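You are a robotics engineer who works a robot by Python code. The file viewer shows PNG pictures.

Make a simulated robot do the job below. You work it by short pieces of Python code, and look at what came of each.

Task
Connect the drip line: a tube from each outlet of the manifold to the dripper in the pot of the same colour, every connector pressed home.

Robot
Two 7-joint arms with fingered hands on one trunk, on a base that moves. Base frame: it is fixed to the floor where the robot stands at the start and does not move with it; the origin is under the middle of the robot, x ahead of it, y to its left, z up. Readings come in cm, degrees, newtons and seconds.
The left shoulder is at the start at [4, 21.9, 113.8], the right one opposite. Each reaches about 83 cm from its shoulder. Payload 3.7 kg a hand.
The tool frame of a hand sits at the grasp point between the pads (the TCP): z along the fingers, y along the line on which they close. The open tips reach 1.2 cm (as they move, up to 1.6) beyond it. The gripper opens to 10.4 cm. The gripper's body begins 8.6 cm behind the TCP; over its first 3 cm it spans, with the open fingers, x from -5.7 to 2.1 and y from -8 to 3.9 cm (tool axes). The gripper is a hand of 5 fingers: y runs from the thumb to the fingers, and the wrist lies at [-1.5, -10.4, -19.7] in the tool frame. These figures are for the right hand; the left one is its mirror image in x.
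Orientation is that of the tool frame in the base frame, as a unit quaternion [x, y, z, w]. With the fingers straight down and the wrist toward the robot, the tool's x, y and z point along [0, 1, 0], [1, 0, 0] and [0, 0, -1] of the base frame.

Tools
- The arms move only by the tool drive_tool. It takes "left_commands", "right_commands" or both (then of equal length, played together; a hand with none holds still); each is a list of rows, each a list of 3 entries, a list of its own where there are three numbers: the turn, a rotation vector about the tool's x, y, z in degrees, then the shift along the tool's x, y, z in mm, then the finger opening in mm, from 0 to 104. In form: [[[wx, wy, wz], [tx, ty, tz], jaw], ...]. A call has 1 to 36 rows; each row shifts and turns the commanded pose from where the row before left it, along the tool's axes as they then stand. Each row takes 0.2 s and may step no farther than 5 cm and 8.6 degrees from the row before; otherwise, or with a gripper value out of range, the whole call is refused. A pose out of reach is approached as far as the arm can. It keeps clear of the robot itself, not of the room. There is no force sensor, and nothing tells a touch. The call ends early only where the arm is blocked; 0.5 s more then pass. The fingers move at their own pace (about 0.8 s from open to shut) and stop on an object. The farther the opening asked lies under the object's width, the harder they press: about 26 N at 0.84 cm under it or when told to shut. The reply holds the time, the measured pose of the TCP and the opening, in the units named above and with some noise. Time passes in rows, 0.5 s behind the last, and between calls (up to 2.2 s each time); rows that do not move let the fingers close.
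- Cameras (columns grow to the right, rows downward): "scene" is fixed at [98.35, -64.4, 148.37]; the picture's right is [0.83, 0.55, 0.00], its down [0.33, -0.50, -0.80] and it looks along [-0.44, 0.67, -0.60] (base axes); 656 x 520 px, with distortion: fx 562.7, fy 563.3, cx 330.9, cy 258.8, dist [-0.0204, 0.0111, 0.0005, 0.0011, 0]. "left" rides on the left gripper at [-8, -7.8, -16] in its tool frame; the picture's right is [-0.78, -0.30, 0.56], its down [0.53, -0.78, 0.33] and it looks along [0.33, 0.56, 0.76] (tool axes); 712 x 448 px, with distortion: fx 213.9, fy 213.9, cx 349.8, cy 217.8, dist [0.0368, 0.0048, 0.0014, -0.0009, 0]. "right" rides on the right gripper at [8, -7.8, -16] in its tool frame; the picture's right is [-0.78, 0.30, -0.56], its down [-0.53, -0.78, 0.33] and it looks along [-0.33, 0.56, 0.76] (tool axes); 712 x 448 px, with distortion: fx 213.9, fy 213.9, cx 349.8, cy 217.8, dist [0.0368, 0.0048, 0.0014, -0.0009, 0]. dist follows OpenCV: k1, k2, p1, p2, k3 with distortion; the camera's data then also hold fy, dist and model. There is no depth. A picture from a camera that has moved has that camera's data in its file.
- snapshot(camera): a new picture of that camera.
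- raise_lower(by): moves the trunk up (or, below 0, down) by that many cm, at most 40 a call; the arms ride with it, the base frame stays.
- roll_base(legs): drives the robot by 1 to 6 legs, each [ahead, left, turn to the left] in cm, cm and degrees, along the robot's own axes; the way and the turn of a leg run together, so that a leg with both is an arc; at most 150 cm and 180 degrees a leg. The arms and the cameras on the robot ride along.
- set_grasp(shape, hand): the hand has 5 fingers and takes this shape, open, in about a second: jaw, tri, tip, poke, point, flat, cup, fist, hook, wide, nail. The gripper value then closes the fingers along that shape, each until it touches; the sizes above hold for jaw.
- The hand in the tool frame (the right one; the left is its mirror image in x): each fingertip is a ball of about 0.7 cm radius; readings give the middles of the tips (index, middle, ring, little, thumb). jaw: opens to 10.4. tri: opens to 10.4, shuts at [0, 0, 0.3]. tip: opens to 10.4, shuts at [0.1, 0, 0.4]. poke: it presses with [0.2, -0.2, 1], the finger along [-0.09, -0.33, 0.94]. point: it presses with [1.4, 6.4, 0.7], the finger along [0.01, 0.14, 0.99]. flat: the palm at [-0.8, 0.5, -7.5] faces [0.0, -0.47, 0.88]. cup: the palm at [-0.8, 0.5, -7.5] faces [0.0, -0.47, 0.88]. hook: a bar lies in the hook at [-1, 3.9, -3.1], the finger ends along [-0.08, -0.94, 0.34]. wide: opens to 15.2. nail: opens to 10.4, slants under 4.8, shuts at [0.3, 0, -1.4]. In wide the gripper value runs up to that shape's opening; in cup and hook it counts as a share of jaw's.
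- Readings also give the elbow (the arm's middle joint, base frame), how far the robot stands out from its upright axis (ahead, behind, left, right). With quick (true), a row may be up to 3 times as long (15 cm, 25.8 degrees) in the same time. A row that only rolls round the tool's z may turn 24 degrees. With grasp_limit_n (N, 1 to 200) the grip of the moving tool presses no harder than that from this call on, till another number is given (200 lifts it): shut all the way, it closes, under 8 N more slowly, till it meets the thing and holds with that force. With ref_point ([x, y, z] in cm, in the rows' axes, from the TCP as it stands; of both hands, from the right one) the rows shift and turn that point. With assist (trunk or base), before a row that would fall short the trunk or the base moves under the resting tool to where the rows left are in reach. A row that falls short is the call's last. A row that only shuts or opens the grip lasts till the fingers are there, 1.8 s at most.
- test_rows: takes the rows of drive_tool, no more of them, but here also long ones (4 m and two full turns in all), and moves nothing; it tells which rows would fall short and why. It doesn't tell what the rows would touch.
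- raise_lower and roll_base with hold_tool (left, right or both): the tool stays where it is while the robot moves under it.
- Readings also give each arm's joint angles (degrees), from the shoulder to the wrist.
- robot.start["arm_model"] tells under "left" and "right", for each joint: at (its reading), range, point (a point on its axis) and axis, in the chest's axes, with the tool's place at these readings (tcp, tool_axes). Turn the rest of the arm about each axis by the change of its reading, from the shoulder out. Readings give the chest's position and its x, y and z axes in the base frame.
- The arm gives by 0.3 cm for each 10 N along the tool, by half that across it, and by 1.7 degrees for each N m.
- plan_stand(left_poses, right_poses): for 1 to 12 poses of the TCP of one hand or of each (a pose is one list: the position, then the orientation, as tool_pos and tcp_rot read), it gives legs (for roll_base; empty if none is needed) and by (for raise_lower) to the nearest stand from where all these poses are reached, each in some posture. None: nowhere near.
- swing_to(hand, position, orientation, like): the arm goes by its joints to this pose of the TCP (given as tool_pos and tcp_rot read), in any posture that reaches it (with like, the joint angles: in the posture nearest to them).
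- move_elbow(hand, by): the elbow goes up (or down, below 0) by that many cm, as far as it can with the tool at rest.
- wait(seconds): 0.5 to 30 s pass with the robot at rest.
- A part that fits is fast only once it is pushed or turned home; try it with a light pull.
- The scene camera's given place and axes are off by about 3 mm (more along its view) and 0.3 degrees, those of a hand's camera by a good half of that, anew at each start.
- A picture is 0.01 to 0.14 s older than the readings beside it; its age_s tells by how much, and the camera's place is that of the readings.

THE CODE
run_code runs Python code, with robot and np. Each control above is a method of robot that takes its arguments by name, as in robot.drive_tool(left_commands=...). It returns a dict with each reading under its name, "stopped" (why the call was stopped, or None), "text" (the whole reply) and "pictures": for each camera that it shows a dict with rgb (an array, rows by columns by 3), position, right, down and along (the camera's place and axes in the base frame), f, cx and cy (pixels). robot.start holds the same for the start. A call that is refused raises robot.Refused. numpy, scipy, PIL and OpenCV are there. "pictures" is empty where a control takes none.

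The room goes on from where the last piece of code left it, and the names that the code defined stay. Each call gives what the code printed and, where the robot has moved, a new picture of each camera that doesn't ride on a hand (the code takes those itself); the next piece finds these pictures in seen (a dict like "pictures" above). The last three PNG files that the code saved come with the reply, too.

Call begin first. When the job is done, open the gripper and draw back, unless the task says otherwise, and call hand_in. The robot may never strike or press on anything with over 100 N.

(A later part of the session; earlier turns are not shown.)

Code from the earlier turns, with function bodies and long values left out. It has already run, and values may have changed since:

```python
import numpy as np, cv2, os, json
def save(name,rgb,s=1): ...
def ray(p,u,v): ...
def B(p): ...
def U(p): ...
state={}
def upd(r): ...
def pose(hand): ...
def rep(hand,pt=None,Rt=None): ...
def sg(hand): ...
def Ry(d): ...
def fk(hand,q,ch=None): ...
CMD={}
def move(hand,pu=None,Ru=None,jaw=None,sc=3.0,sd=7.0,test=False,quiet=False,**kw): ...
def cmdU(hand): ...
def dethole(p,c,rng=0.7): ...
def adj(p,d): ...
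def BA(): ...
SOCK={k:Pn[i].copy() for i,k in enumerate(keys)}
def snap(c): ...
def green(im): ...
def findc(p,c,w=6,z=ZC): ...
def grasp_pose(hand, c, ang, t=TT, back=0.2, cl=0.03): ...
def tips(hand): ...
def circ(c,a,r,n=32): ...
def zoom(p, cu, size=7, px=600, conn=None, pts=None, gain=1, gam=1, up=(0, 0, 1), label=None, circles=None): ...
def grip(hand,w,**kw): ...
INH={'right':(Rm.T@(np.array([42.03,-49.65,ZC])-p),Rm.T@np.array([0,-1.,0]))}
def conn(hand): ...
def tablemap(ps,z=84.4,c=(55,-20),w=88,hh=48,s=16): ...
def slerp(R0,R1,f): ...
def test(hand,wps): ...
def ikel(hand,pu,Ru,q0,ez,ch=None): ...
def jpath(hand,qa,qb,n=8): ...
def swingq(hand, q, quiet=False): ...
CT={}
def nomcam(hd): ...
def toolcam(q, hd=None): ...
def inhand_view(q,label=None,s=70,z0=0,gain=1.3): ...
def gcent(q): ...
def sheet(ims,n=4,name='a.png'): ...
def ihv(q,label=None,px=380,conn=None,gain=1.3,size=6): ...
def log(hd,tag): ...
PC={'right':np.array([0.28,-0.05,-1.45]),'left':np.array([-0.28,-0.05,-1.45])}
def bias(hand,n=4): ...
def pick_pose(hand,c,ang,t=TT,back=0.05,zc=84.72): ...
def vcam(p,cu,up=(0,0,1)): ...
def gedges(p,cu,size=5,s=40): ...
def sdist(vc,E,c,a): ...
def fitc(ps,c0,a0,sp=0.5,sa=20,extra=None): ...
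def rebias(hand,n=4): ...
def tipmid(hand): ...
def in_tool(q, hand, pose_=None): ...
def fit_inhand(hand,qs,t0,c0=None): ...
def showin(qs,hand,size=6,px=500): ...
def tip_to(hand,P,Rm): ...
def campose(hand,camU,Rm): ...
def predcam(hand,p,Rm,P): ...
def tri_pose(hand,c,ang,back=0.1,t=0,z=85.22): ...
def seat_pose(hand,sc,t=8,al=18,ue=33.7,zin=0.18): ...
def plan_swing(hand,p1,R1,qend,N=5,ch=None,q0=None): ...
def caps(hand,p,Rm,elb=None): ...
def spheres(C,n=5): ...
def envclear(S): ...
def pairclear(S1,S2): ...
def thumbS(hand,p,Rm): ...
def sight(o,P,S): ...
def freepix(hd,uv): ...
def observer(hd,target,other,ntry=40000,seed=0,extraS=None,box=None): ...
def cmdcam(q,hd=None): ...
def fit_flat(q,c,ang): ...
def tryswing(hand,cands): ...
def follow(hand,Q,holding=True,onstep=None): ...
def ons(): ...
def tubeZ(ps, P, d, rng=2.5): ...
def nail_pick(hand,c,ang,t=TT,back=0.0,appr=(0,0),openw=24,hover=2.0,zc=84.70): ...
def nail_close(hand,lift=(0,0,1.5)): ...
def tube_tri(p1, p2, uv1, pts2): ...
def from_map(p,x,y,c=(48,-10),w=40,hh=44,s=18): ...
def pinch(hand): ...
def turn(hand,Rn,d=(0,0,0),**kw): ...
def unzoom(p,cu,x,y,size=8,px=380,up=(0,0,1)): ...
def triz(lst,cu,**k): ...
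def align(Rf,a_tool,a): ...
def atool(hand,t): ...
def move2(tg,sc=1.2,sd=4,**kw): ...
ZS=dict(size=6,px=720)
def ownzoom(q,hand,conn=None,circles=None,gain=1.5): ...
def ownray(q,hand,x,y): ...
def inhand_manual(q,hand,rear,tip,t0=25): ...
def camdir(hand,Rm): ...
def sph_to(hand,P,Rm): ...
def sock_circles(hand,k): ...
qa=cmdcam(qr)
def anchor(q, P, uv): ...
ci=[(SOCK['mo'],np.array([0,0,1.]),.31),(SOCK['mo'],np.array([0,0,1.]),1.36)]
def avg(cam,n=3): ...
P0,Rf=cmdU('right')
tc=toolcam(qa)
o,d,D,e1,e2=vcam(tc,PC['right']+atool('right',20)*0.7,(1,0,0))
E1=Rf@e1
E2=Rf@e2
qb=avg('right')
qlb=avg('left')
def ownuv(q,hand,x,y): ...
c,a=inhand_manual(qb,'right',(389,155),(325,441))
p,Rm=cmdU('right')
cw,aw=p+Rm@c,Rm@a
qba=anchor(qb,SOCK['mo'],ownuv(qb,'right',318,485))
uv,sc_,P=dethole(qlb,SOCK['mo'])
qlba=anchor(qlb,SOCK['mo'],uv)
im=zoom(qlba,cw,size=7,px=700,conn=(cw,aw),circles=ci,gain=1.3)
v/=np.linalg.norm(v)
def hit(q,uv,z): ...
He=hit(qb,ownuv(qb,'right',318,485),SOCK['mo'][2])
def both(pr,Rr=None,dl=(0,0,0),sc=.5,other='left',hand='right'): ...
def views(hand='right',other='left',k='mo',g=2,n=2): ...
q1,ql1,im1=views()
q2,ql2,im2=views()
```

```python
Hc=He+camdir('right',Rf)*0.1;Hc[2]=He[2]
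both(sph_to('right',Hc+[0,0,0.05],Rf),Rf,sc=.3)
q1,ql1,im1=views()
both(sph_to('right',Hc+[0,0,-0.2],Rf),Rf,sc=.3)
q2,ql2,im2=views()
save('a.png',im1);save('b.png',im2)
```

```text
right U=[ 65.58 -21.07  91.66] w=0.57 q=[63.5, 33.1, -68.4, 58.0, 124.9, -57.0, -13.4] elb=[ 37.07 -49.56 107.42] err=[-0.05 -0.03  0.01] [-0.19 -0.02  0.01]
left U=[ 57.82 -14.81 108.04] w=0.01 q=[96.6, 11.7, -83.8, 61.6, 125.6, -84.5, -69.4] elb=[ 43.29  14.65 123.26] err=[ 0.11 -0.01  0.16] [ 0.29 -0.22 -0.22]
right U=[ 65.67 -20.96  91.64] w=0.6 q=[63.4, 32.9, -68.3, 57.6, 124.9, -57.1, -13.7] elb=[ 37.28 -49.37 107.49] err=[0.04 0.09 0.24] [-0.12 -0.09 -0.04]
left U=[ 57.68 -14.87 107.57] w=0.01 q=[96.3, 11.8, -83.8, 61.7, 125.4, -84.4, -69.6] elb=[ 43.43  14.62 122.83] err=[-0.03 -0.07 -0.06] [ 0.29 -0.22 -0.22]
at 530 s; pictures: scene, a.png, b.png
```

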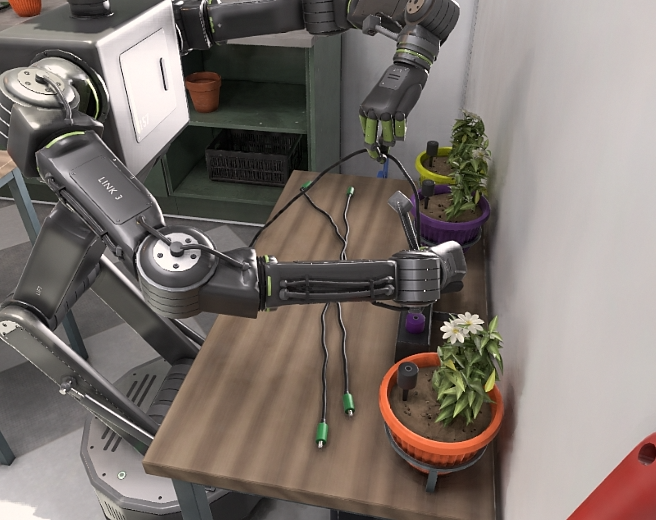

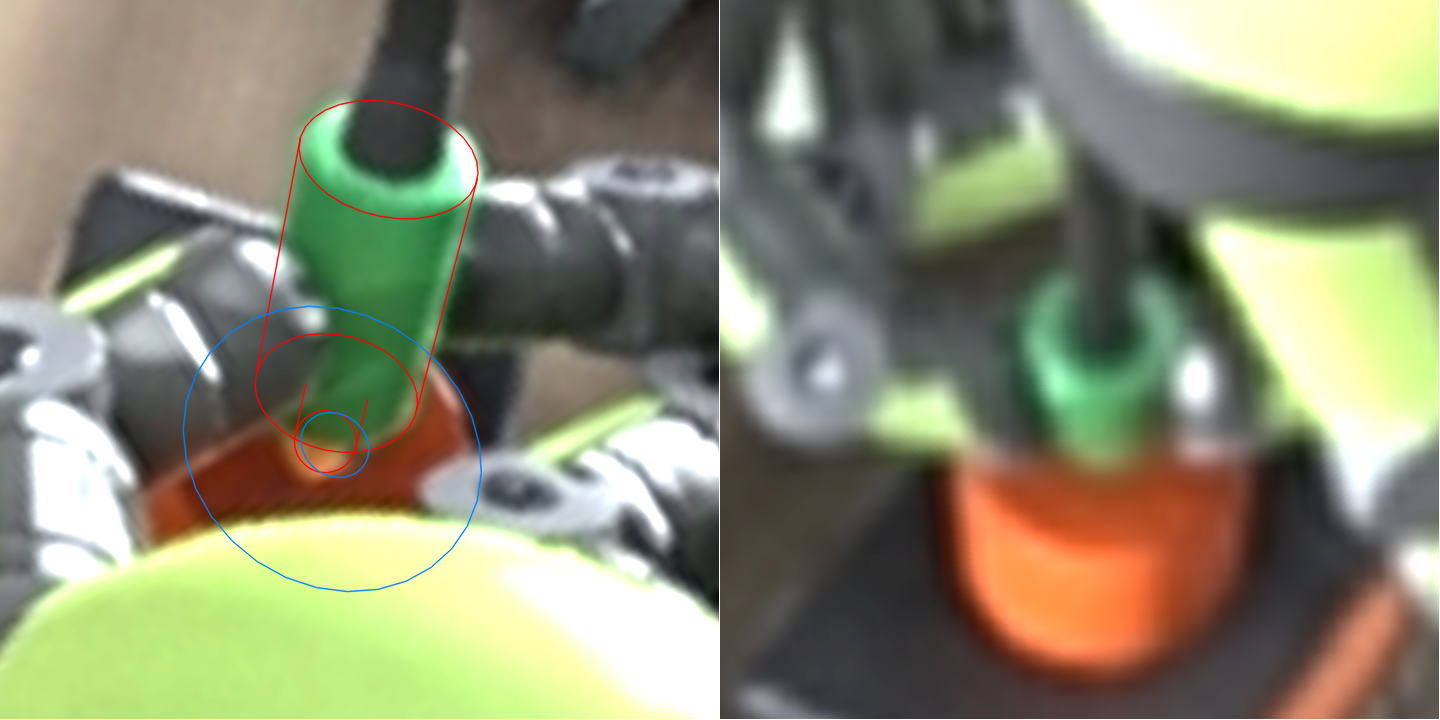

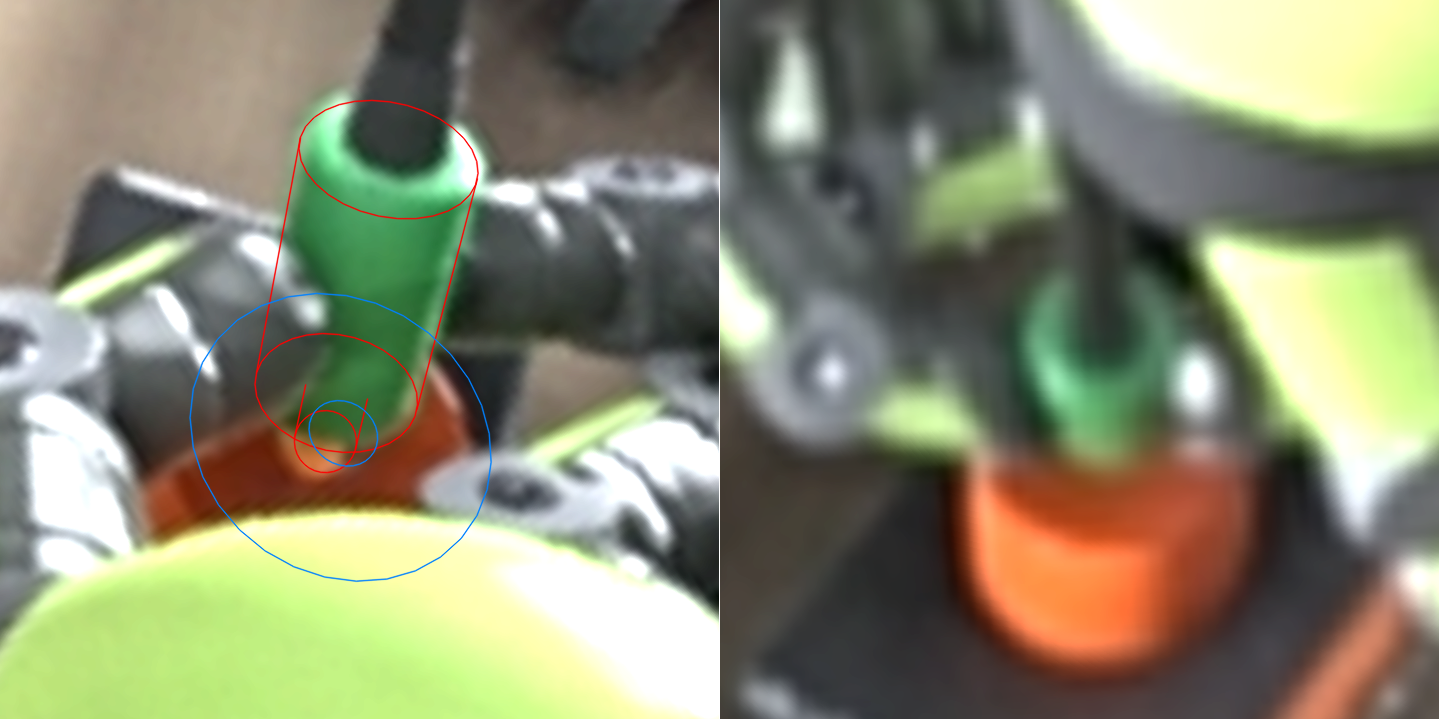

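```python
both(sph_to('right',Hc+[0,0,0.4],Rf),Rf,sc=.3)
Hc2=Hc+[0.08,0.2,0]
both(sph_to('right',Hc2+[0,0,0.3],Rf),Rf,sc=.3)
q0,ql0,im0=views()
both(sph_to('right',Hc2+[0,0,0.0],Rf),Rf,sc=.15)
q1,ql1,im1=views()
both(sph_to('right',Hc2+[0,0,-0.25],Rf),Rf,sc=.15)
q2,ql2,im2=views()
save('a.png',im0);save('b.png',im1);save('c.png',im2)
```

```text
right U=[ 65.65 -21.2   92.02] w=0.6 q=[63.8, 33.1, -68.2, 58.0, 124.7, -57.3, -13.0] elb=[ 37.36 -49.34 107.66] err=[ 0.02 -0.15  0.02] [-0.13  0.06  0.02]
left U=[ 57.78 -14.89 108.11] w=0.01 q=[96.8, 11.4, -83.4, 61.1, 125.5, -85.0, -69.3] elb=[ 43.47  14.83 123.29] err=[ 0.07 -0.09 -0.12] [ 0.29 -0.22 -0.22]
right U=[ 65.92 -20.94  91.88] w=0.6 q=[63.8, 32.7, -68.2, 57.7, 124.6, -57.3, -13.0] elb=[ 37.28 -49.12 107.75] err=[ 0.21 -0.1  -0.02] [-0.13  0.06  0.02]
left U=[ 57.92 -14.73 108.15] w=0.01 q=[96.7, 11.7, -83.4, 61.4, 125.4, -85.0, -69.4] elb=[ 43.26  14.42 123.08] err=[ 0.12 -0.13  0.02] [ 0.29 -0.22 -0.22]
right U=[ 65.93 -20.92  91.63] w=0.56 q=[63.6, 32.5, -68.1, 57.1, 124.6, -57.4, -13.5] elb=[ 37.59 -49.12 107.44] err=[ 0.22 -0.08  0.03] [-0.27  0.05  0.05]
left U=[ 57.79 -14.68 107.78] w=0.01 q=[96.4, 11.8, -83.4, 61.6, 125.2, -84.8, -69.5] elb=[ 43.09  14.82 122.97] err=[-0.   -0.08 -0.05] [ 0.29 -0.22 -0.22]
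right U=[ 65.75 -20.9   91.54] w=0.61 q=[63.4, 32.5, -68.0, 57.2, 124.6, -57.2, -13.6] elb=[ 37.19 -49.23 107.39] err=[ 0.04 -0.06  0.19] [-0.19 -0.02  0.01]
left U=[ 57.92 -14.76 107.6 ] w=0.01 q=[96.0, 11.6, -83.4, 61.3, 125.0, -84.7, -69.8] elb=[ 43.54  14.6  122.66] err=[ 0.12 -0.16  0.02] [ 0.29 -0.22 -0.22]
at 533 s; pictures: scene, a.png, b.png, c.png
```

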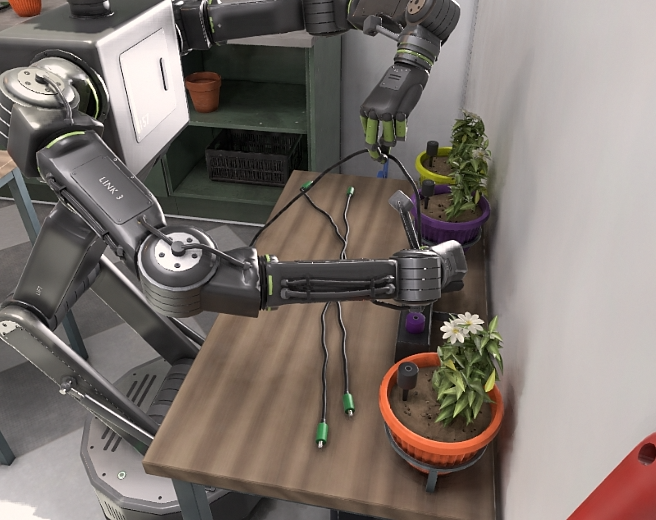

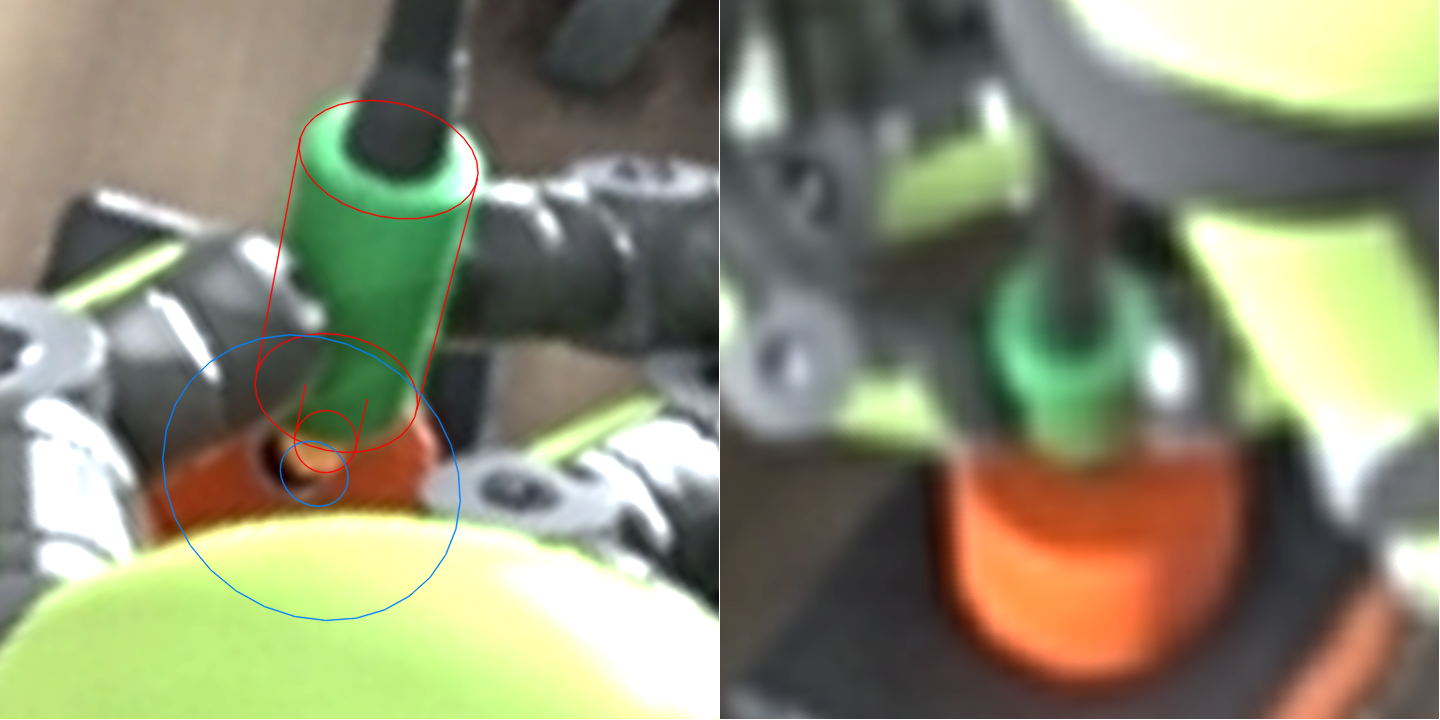

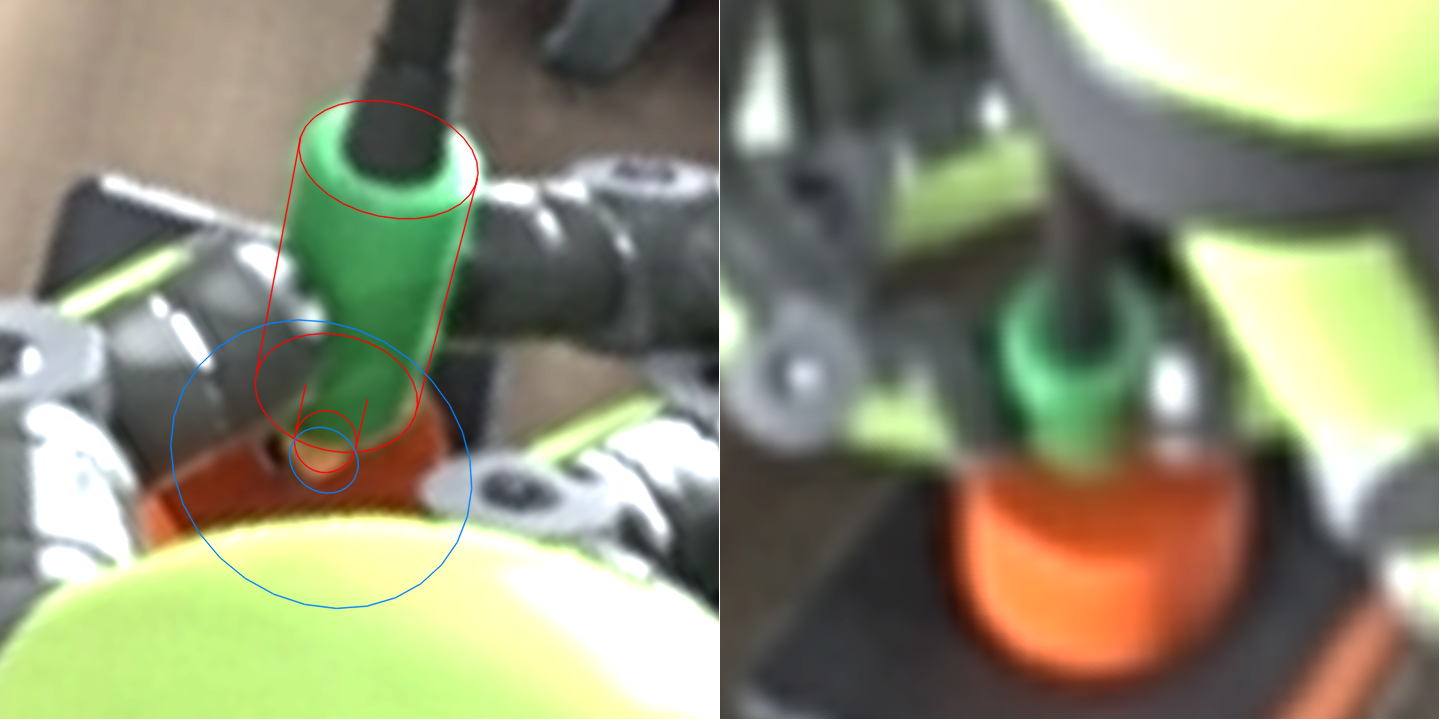

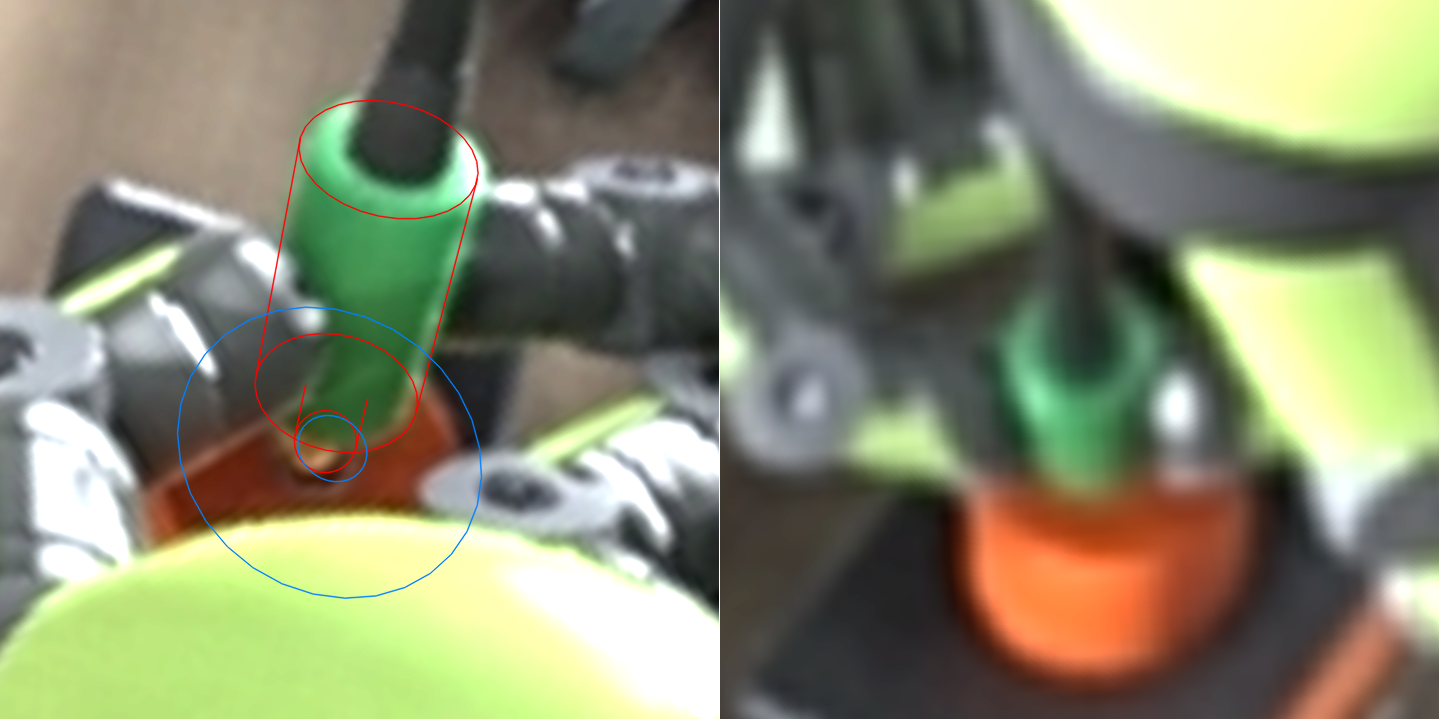

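```python
INH0=INH['right'];t0=20.6
def pivot(hand,I0,dt):
    m=tipmid(hand);Rr=Ry(sg(hand)*dt);c,a=I0
    return m+Rr@(c-m),Rr@a
print(pivot('right',INH0,19.4),atool('right',40))
Hc3=Hc2+[-0.08,-0.05,0]
INH['right']=pivot('right',INH0,9)
both(sph_to('right',Hc3+[0,0,-0.25],Rf),Rf,dl=(1,-1.2,0.6),sc=.4)
q1,ql1,im1=views()
INH['right']=pivot('right',INH0,18)
both(sph_to('right',Hc3+[0,0,-0.35],Rf),Rf,dl=(1,-1.2,0.6),sc=.4)
q2,ql2,im2=views()
save('a.png',im1);save('b.png',im2)
```

```text
(array([ 0.43, -0.12, -1.4 ]), array([-0.77,  0.  ,  0.64])) [-0.77  0.    0.64]
right U=[ 65.76 -20.95  91.53] w=0.61 q=[63.4, 32.4, -67.9, 56.9, 124.7, -57.4, -13.8] elb=[ 37.51 -49.17 107.4 ] err=[-0.02  0.18  0.11] [-0.19 -0.02  0.01]
left U=[ 59.05 -16.14 108.27] w=0.01 q=[96.6, 7.2, -82.9, 54.3, 124.9, -86.7, -71.5] elb=[ 43.47  12.05 123.09] err=[ 0.18 -0.05  0.02] [ 0.29 -0.22 -0.22]
right U=[ 65.93 -21.03  91.5 ] w=0.56 q=[63.4, 32.1, -67.6, 56.0, 124.9, -58.1, -14.4] elb=[ 37.77 -49.01 107.27] err=[0.   0.34 0.15] [-0.01 -0.04  0.08]
left U=[ 60.14 -17.73 108.75] w=0.01 q=[97.3, 2.1, -82.3, 45.9, 124.6, -88.8, -73.9] elb=[ 43.8    9.75 123.41] err=[ 0.13 -0.19 -0.02] [ 0.19 -0.17 -0.22]
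at 537 s; pictures: scene, a.png, b.png
```

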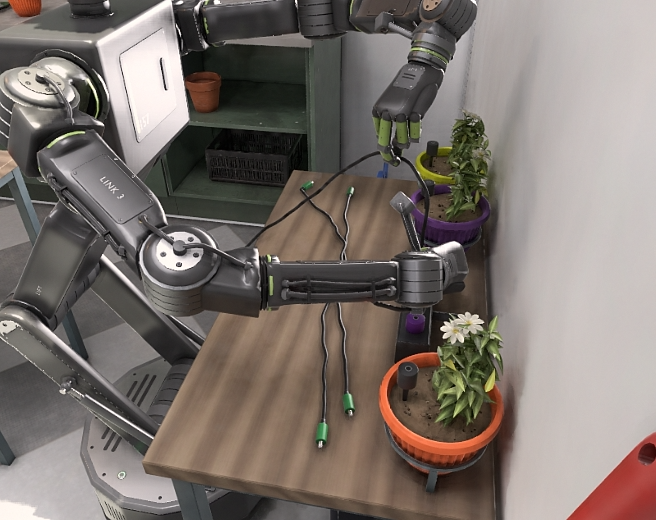

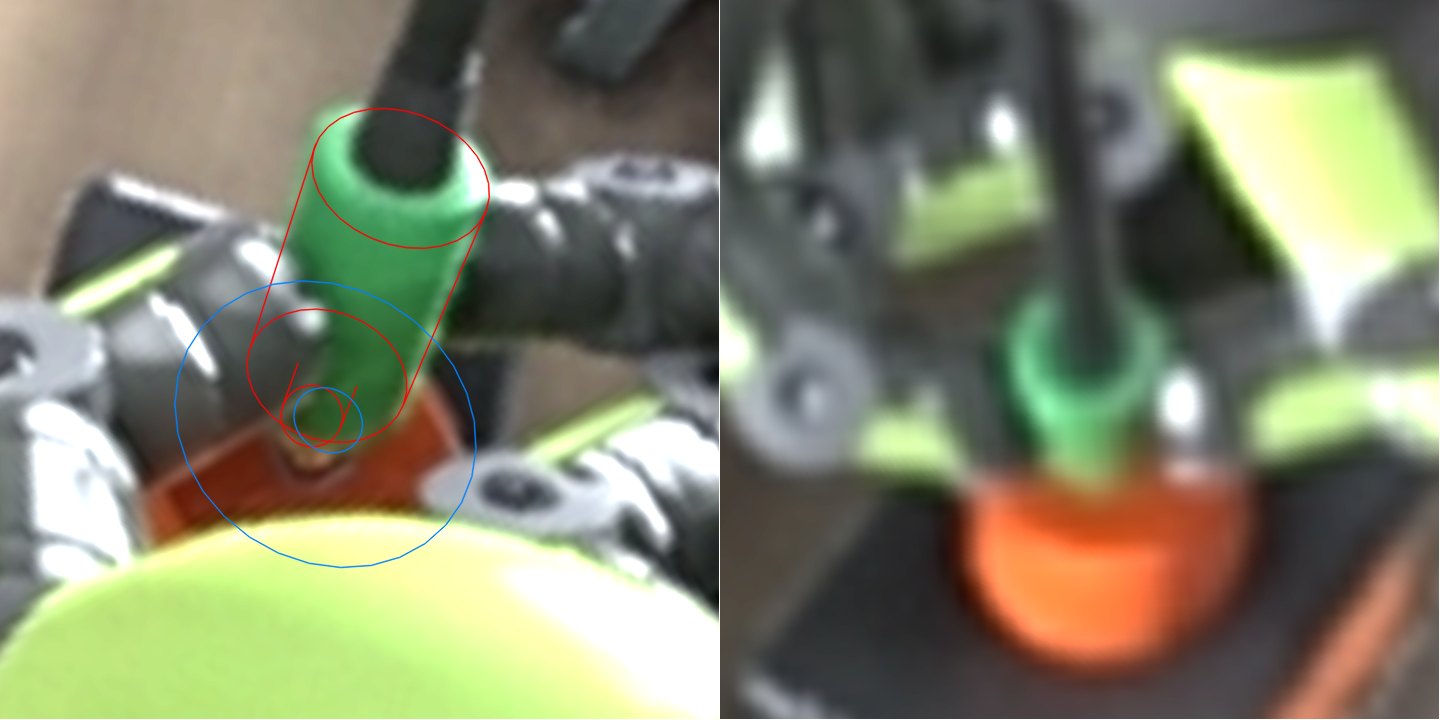

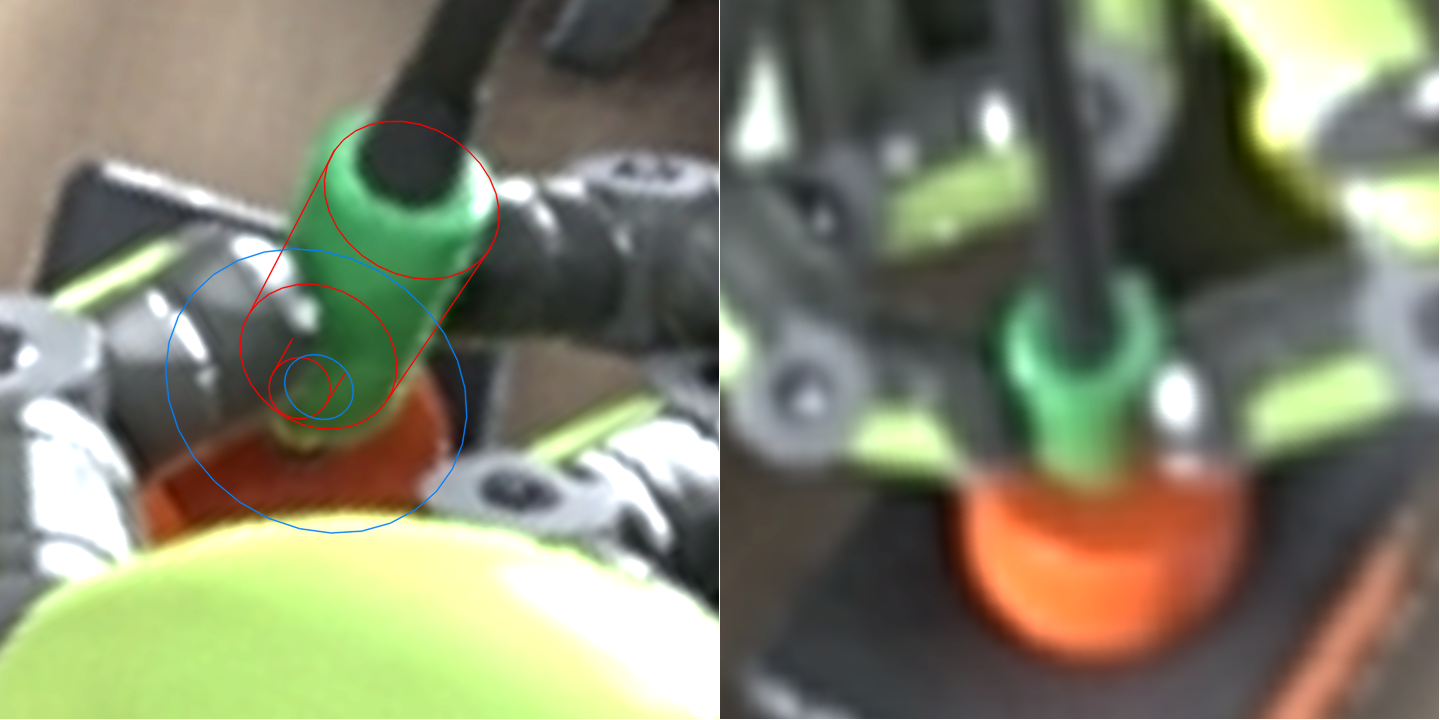

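```python
qs=avg('scene',2)
save('a.png',np.hstack([zoom(qs,SOCK['my']+[0,0,1],size=14,px=700,gain=1.8,gam=.8),zoom(q2,SOCK['my']+[0,0,1],size=10,px=700,gain=1.8,gam=.8)]))
save('b.png',zoom(ql2,SOCK['my']+[0,2,1],size=18,px=900,gain=1.5,gam=.8))
print(state['right_fingertips'])
p,Rm=cmdU('right')
for t_ in state['right_fingertips']: print(p+Rm@np.array(t_))
```

```text
[[0.4, 0.83, -1.35], [-0.85, -0.22, -5.82], [-2.47, -0.43, -6.51], [-3.66, -0.61, -6.99], [0.28, -1.37, -1.47]]
[ 67.05 -21.6   92.52]
[ 68.4  -25.74  94.44]
[ 69.05 -27.18  93.64]
[ 69.5  -28.24  93.03]
[ 65.27 -22.91  92.5 ]
at 537 s; pictures: a.png, b.png
```

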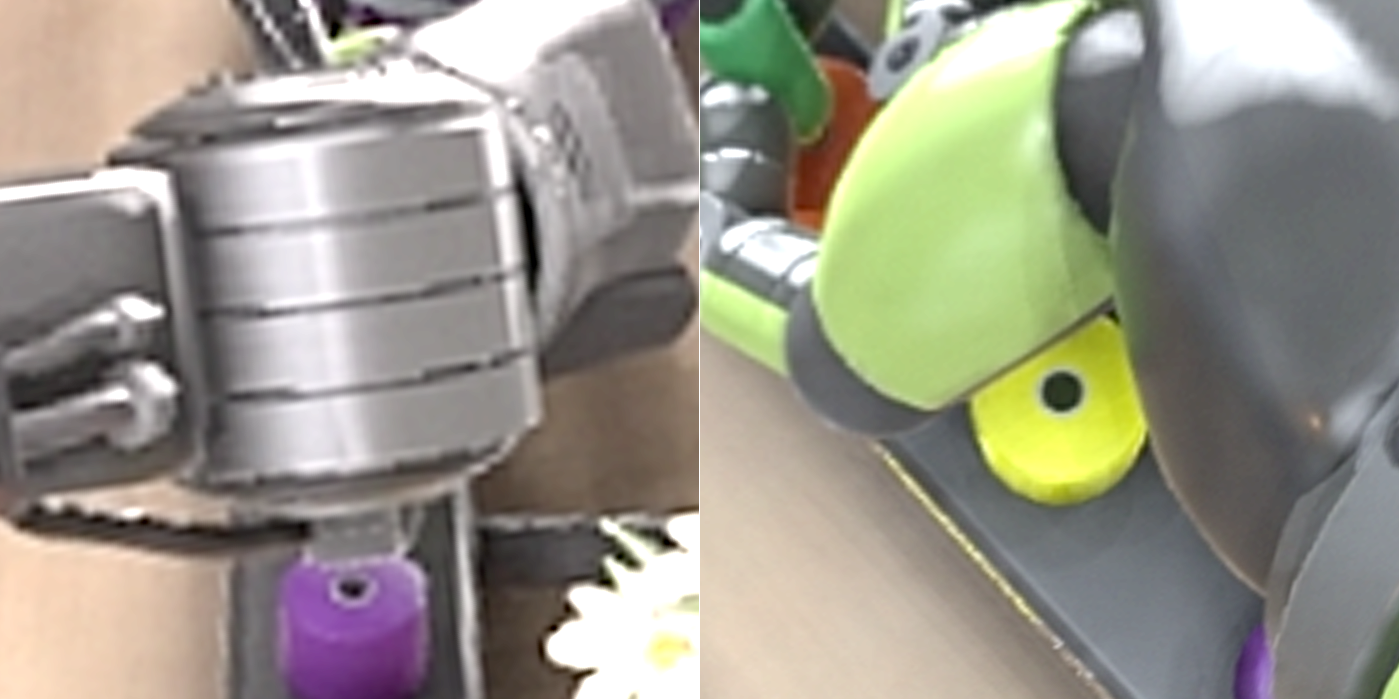

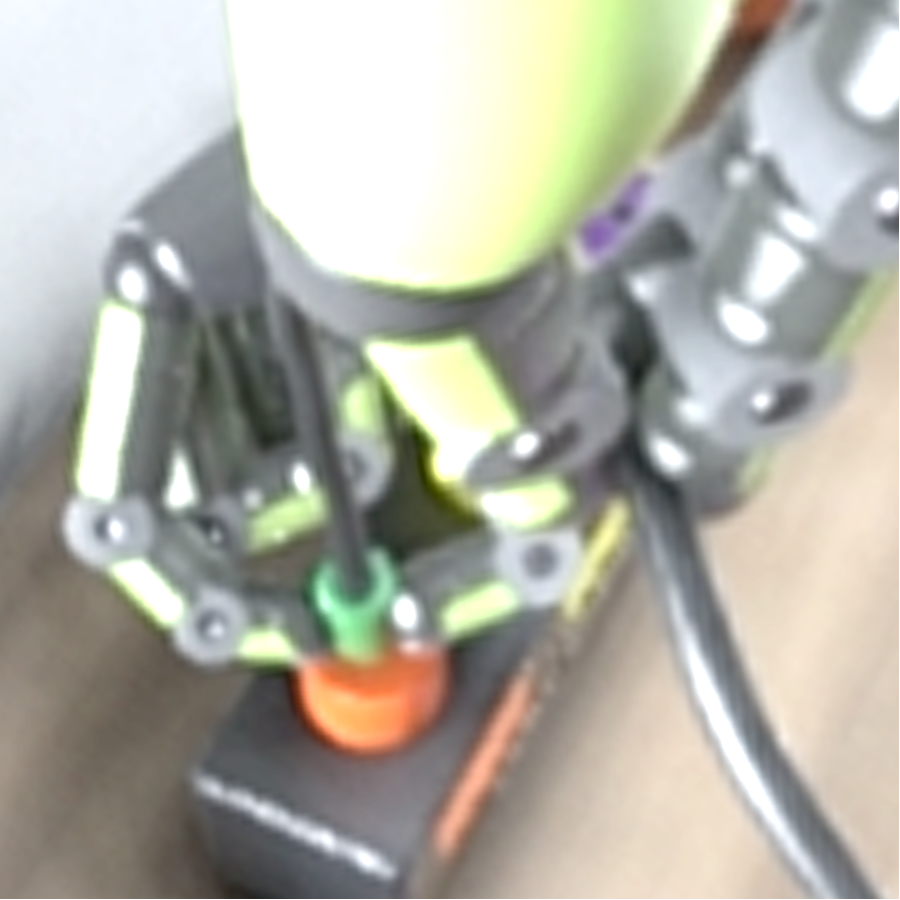

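```python
upd(robot.wait(seconds=3));rep('right',*CMD['right'])
q1,ql1,im1=views()
save('a.png',im1);print(state['right_fingertips'])
```

```text
right U=[ 65.93 -21.03  91.5 ] w=0.56 q=[63.4, 32.1, -67.6, 56.0, 124.9, -58.1, -14.4] elb=[ 37.77 -49.01 107.27] err=[0.   0.34 0.15] [-0.01 -0.04  0.08]
[[0.4, 0.83, -1.35], [-0.85, -0.22, -5.82], [-2.47, -0.43, -6.51], [-3.66, -0.61, -6.99], [0.28, -1.37, -1.47]]
at 540 s; pictures: scene, a.png
```

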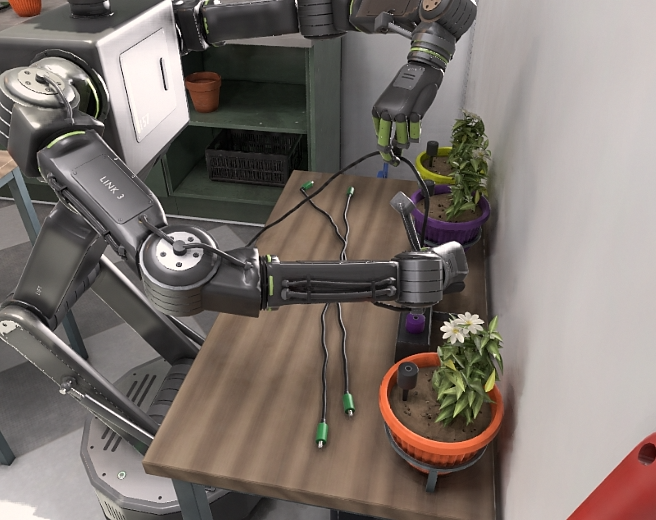

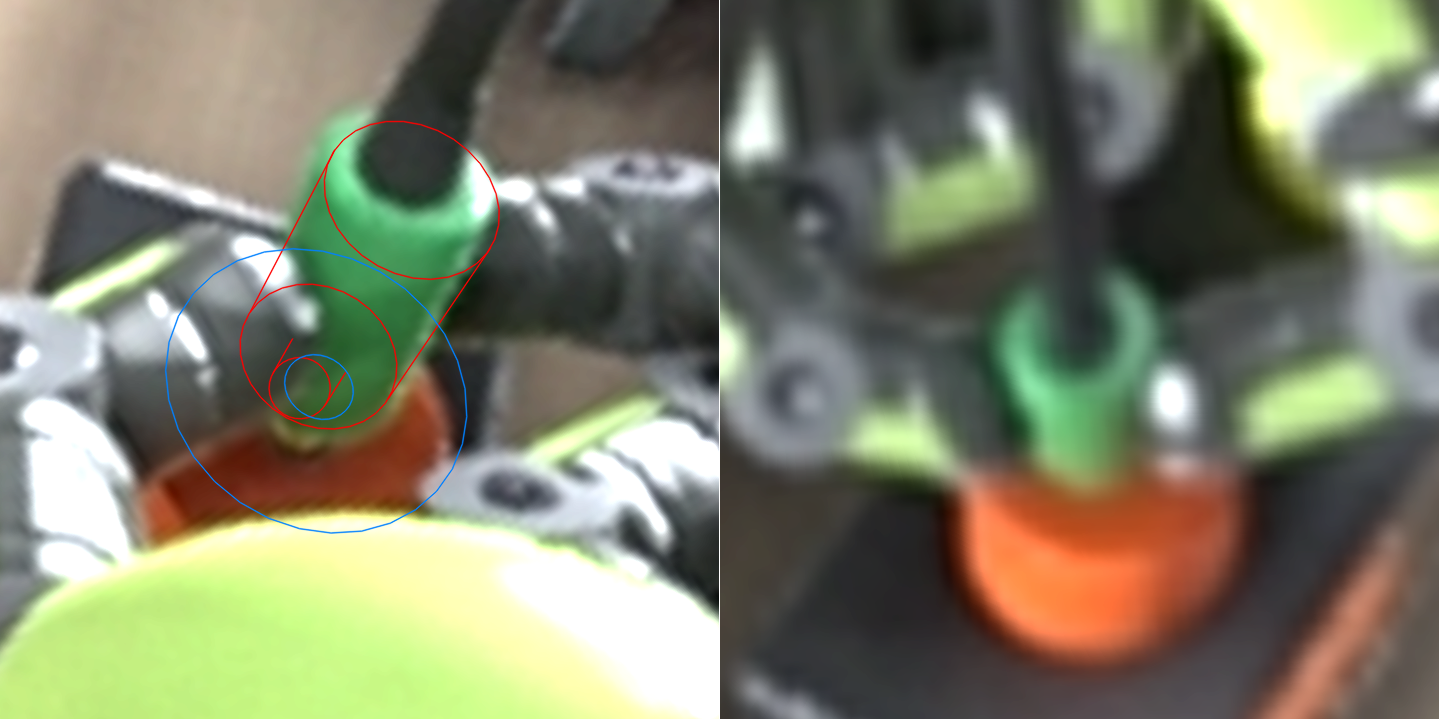

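```python
QL=[[64.1, 34.1, -68.5, 59.2, 125.0, -57.2, -12.5],[63.8, 33.5, -68.4, 58.4, 125.0, -57.2, -13.0],[63.5, 33.1, -68.4, 58.0, 124.9, -57.0, -13.4],[63.4, 32.9, -68.3, 57.6, 124.9, -57.1, -13.7],[63.8, 33.1, -68.2, 58.0, 124.7, -57.3, -13.0],[63.8, 32.7, -68.2, 57.7, 124.6, -57.3, -13.0],[63.6, 32.5, -68.1, 57.1, 124.6, -57.4, -13.5],[63.4, 32.5, -68.0, 57.2, 124.6, -57.2, -13.6],[63.4, 32.4, -67.9, 56.9, 124.7, -57.4, -13.8],[63.4, 32.1, -67.6, 56.0, 124.9, -58.1, -14.4]]
CL=[[65.47,-21.46,92.48],[65.56,-21.2,92.0],[65.63,-21.04,91.65],[65.63,-21.05,91.4],[65.63,-21.05,92.0],[65.71,-20.84,91.9],[65.71,-20.84,91.6],[65.71,-20.84,91.35],[65.78,-21.13,91.42],[65.93,-21.37,91.35]]
for q_,c_ in zip(QL,CL):
    o=fk('right',np.array(q_));print(o[0], c_)
print([k for k in state.keys()])
```

```text
[ 65.25 -21.28  92.72] [65.47, -21.46, 92.48]
[ 65.33 -21.09  92.33] [65.56, -21.2, 92.0]
[ 65.34 -20.91  91.94] [65.63, -21.04, 91.65]
[ 65.39 -20.92  91.8 ] [65.63, -21.05, 91.4]
[ 65.44 -20.94  92.3 ] [65.63, -21.05, 92.0]
[ 65.48 -20.69  92.23] [65.71, -20.84, 91.9]
[ 65.56 -20.81  91.93] [65.71, -20.84, 91.6]
[ 65.54 -20.76  91.84] [65.71, -20.84, 91.35]
[ 65.58 -20.8   91.85] [65.78, -21.13, 91.42]
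[ 65.66 -20.94  91.83] [65.93, -21.37, 91.35]
['stopped', 'text', 'clock', 'left_tool_pos', 'left_tcp_rot', 'left_width', 'left_shape', 'left_fingertips', 'left_joint angles', 'left_elbow', 'right_tool_pos', 'right_tcp_rot', 'right_width', 'right_shape', 'right_fingertips', 'right_joint angles', 'right_elbow', 'trunk travel left (down, up)', 'robot x, y, heading', 'stands out', 'chest position', 'chest axes', "left joints allow a turn about the tool's z of", "right joints allow a turn about the tool's z of", 'right hand out of reach, approached as far as the arm can', 'cut short', 'left hand out of reach, approached as far as the arm can']
at 540 s; pictures: none, as the robot has not moved
```

```python
FK0=np.array([-0.22,0.15,0.29])
def defl(hand='right'):
    pf=fk(hand,np.array(state[hand+'_joint angles']))[0]-FK0;pc,Rc=cmdU(hand);pm=U(pose(hand)[0])
    d=0.65*(pf-pc)+0.35*(pm-pc);z=Rc[:,2];F=33*z*(z@d)+67*(d-z*(z@d))
    print('defl',d,'F',F.round(0),'actual',pc+d);return d
back=-np.array([np.cos(np.radians(122)),np.sin(np.radians(122)),0])
both(cmdU('right')[0]+back*0.2,sc=.1);defl()
q1,ql1,im1=views()
both(cmdU('right')[0]+back*0.17,sc=.1);defl()
q2,ql2,im2=views()
save('a.png',im1);save('b.png',im2);print(state['right_fingertips'])
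```

```text
right U=[ 65.95 -21.09  91.52] w=0.55 q=[63.4, 32.1, -67.5, 55.8, 125.0, -58.3, -14.6] elb=[ 37.77 -49.01 107.27] err=[-0.08  0.46  0.17] [ 0.06 -0.1   0.27]
left U=[ 60.28 -17.76 108.7 ] w=0.01 q=[97.2, 1.6, -82.3, 45.2, 124.5, -88.9, -74.2] elb=[ 43.47   9.02 123.54] err=[ 0.16 -0.05 -0.07] [ 0.19 -0.17 -0.22]
defl [-0.12  0.41  0.21] F [-5. 24. 18.] actual [ 65.92 -21.13  91.55]
right U=[ 66.08 -21.24  91.57] w=0.55 q=[63.4, 31.8, -67.4, 55.2, 125.1, -58.6, -15.0] elb=[ 37.74 -48.76 107.36] err=[-0.05  0.46  0.22] [ 0.1  -0.14  0.13]
left U=[ 60.38 -17.97 108.7 ] w=0.01 q=[97.2, 1.0, -82.3, 44.0, 124.4, -89.2, -74.7] elb=[ 43.36   8.98 123.47] err=[ 0.16 -0.12 -0.07] [ 0.24 -0.32 -0.22]
defl [-0.14  0.51  0.19] F [-6. 29. 19.] actual [ 65.99 -21.18  91.54]
[[0.43, 0.89, -1.26], [-0.85, -0.22, -5.82], [-2.47, -0.43, -6.51], [-3.66, -0.61, -6.99], [0.28, -1.37, -1.47]]
at 542 s; pictures: scene, a.png, b.png
```

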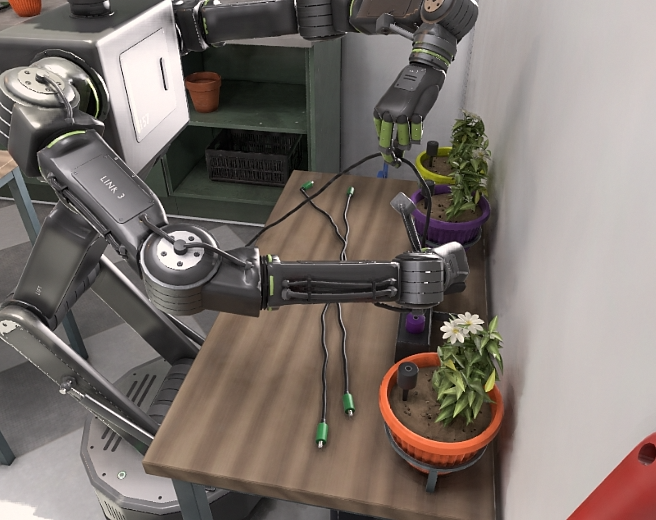

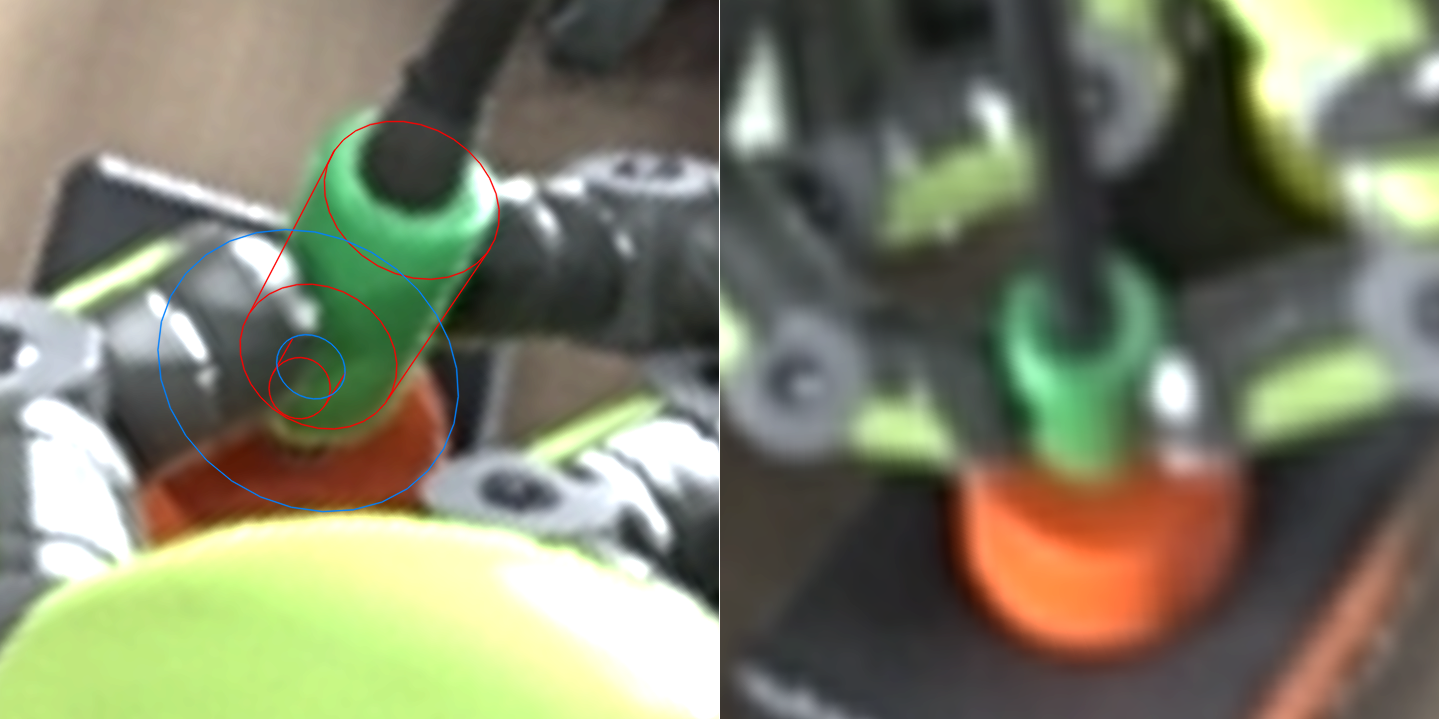

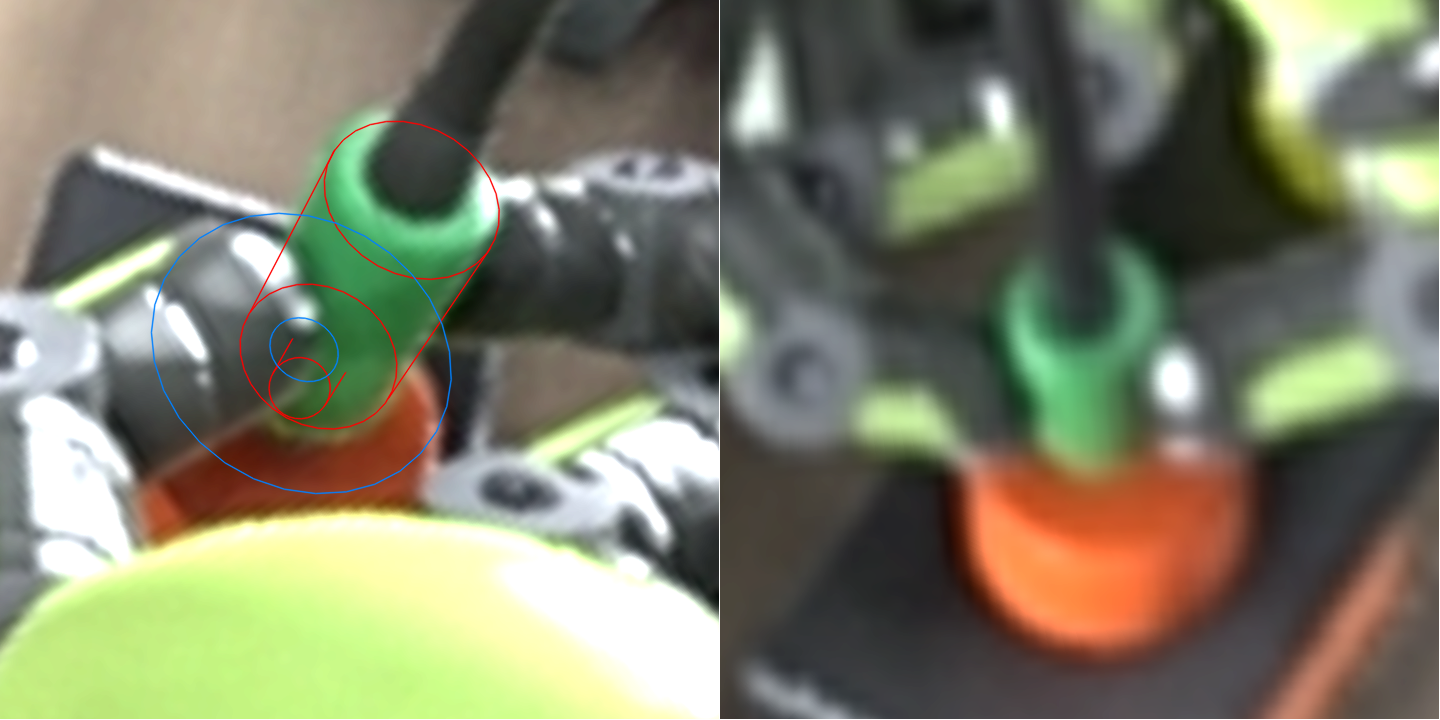

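```python
both(np.array([66.0,-21.3,91.38]),sc=.15);defl()
q1,ql1,im1=views()
both(np.array([65.97,-21.15,91.4]),sc=.15);defl()
q2,ql2,im2=views()
save('a.png',im1);save('b.png',im2);print(state['right_fingertips'])
```

```text
right U=[ 66.1  -21.21  91.55] w=0.56 q=[63.4, 31.8, -67.4, 55.5, 124.7, -58.3, -14.6] elb=[ 37.6  -49.11 107.42] err=[0.1  0.09 0.17] [0.01 0.08 0.24]
left U=[ 60.16 -17.71 108.8 ] w=0.01 q=[97.2, 1.9, -82.1, 45.4, 124.4, -89.1, -74.1] elb=[ 43.59   9.24 123.17] err=[ 0.08 -0.25 -0.01] [ 0.13 -0.27 -0.11]
defl [0.02 0.14 0.13] F [ 1. 10.  9.] actual [ 66.02 -21.16  91.51]
right U=[ 66.07 -21.18  91.54] w=0.56 q=[64.3, 32.3, -69.6, 55.9, 126.5, -57.4, -14.8] elb=[ 37.51 -49.26 107.58] err=[ 0.1  -0.03  0.14] [-0.19 -0.02  0.01]
left U=[ 60.12 -17.58 108.8 ] w=0.01 q=[97.2, 2.4, -82.1, 46.2, 124.3, -89.0, -73.9] elb=[ 43.46   9.62 123.4 ] err=[ 0.07 -0.27 -0.03] [ 0.13 -0.27 -0.11]
defl [-0.01 -0.1   0.07] F [-2. -4.  2.] actual [ 65.96 -21.25  91.47]
[[0.42, 0.82, -1.27], [-0.85, -0.22, -5.82], [-2.47, -0.43, -6.51], [-3.66, -0.61, -6.99], [0.32, -1.44, -1.49]]
at 544 s; pictures: scene, a.png, b.png
```

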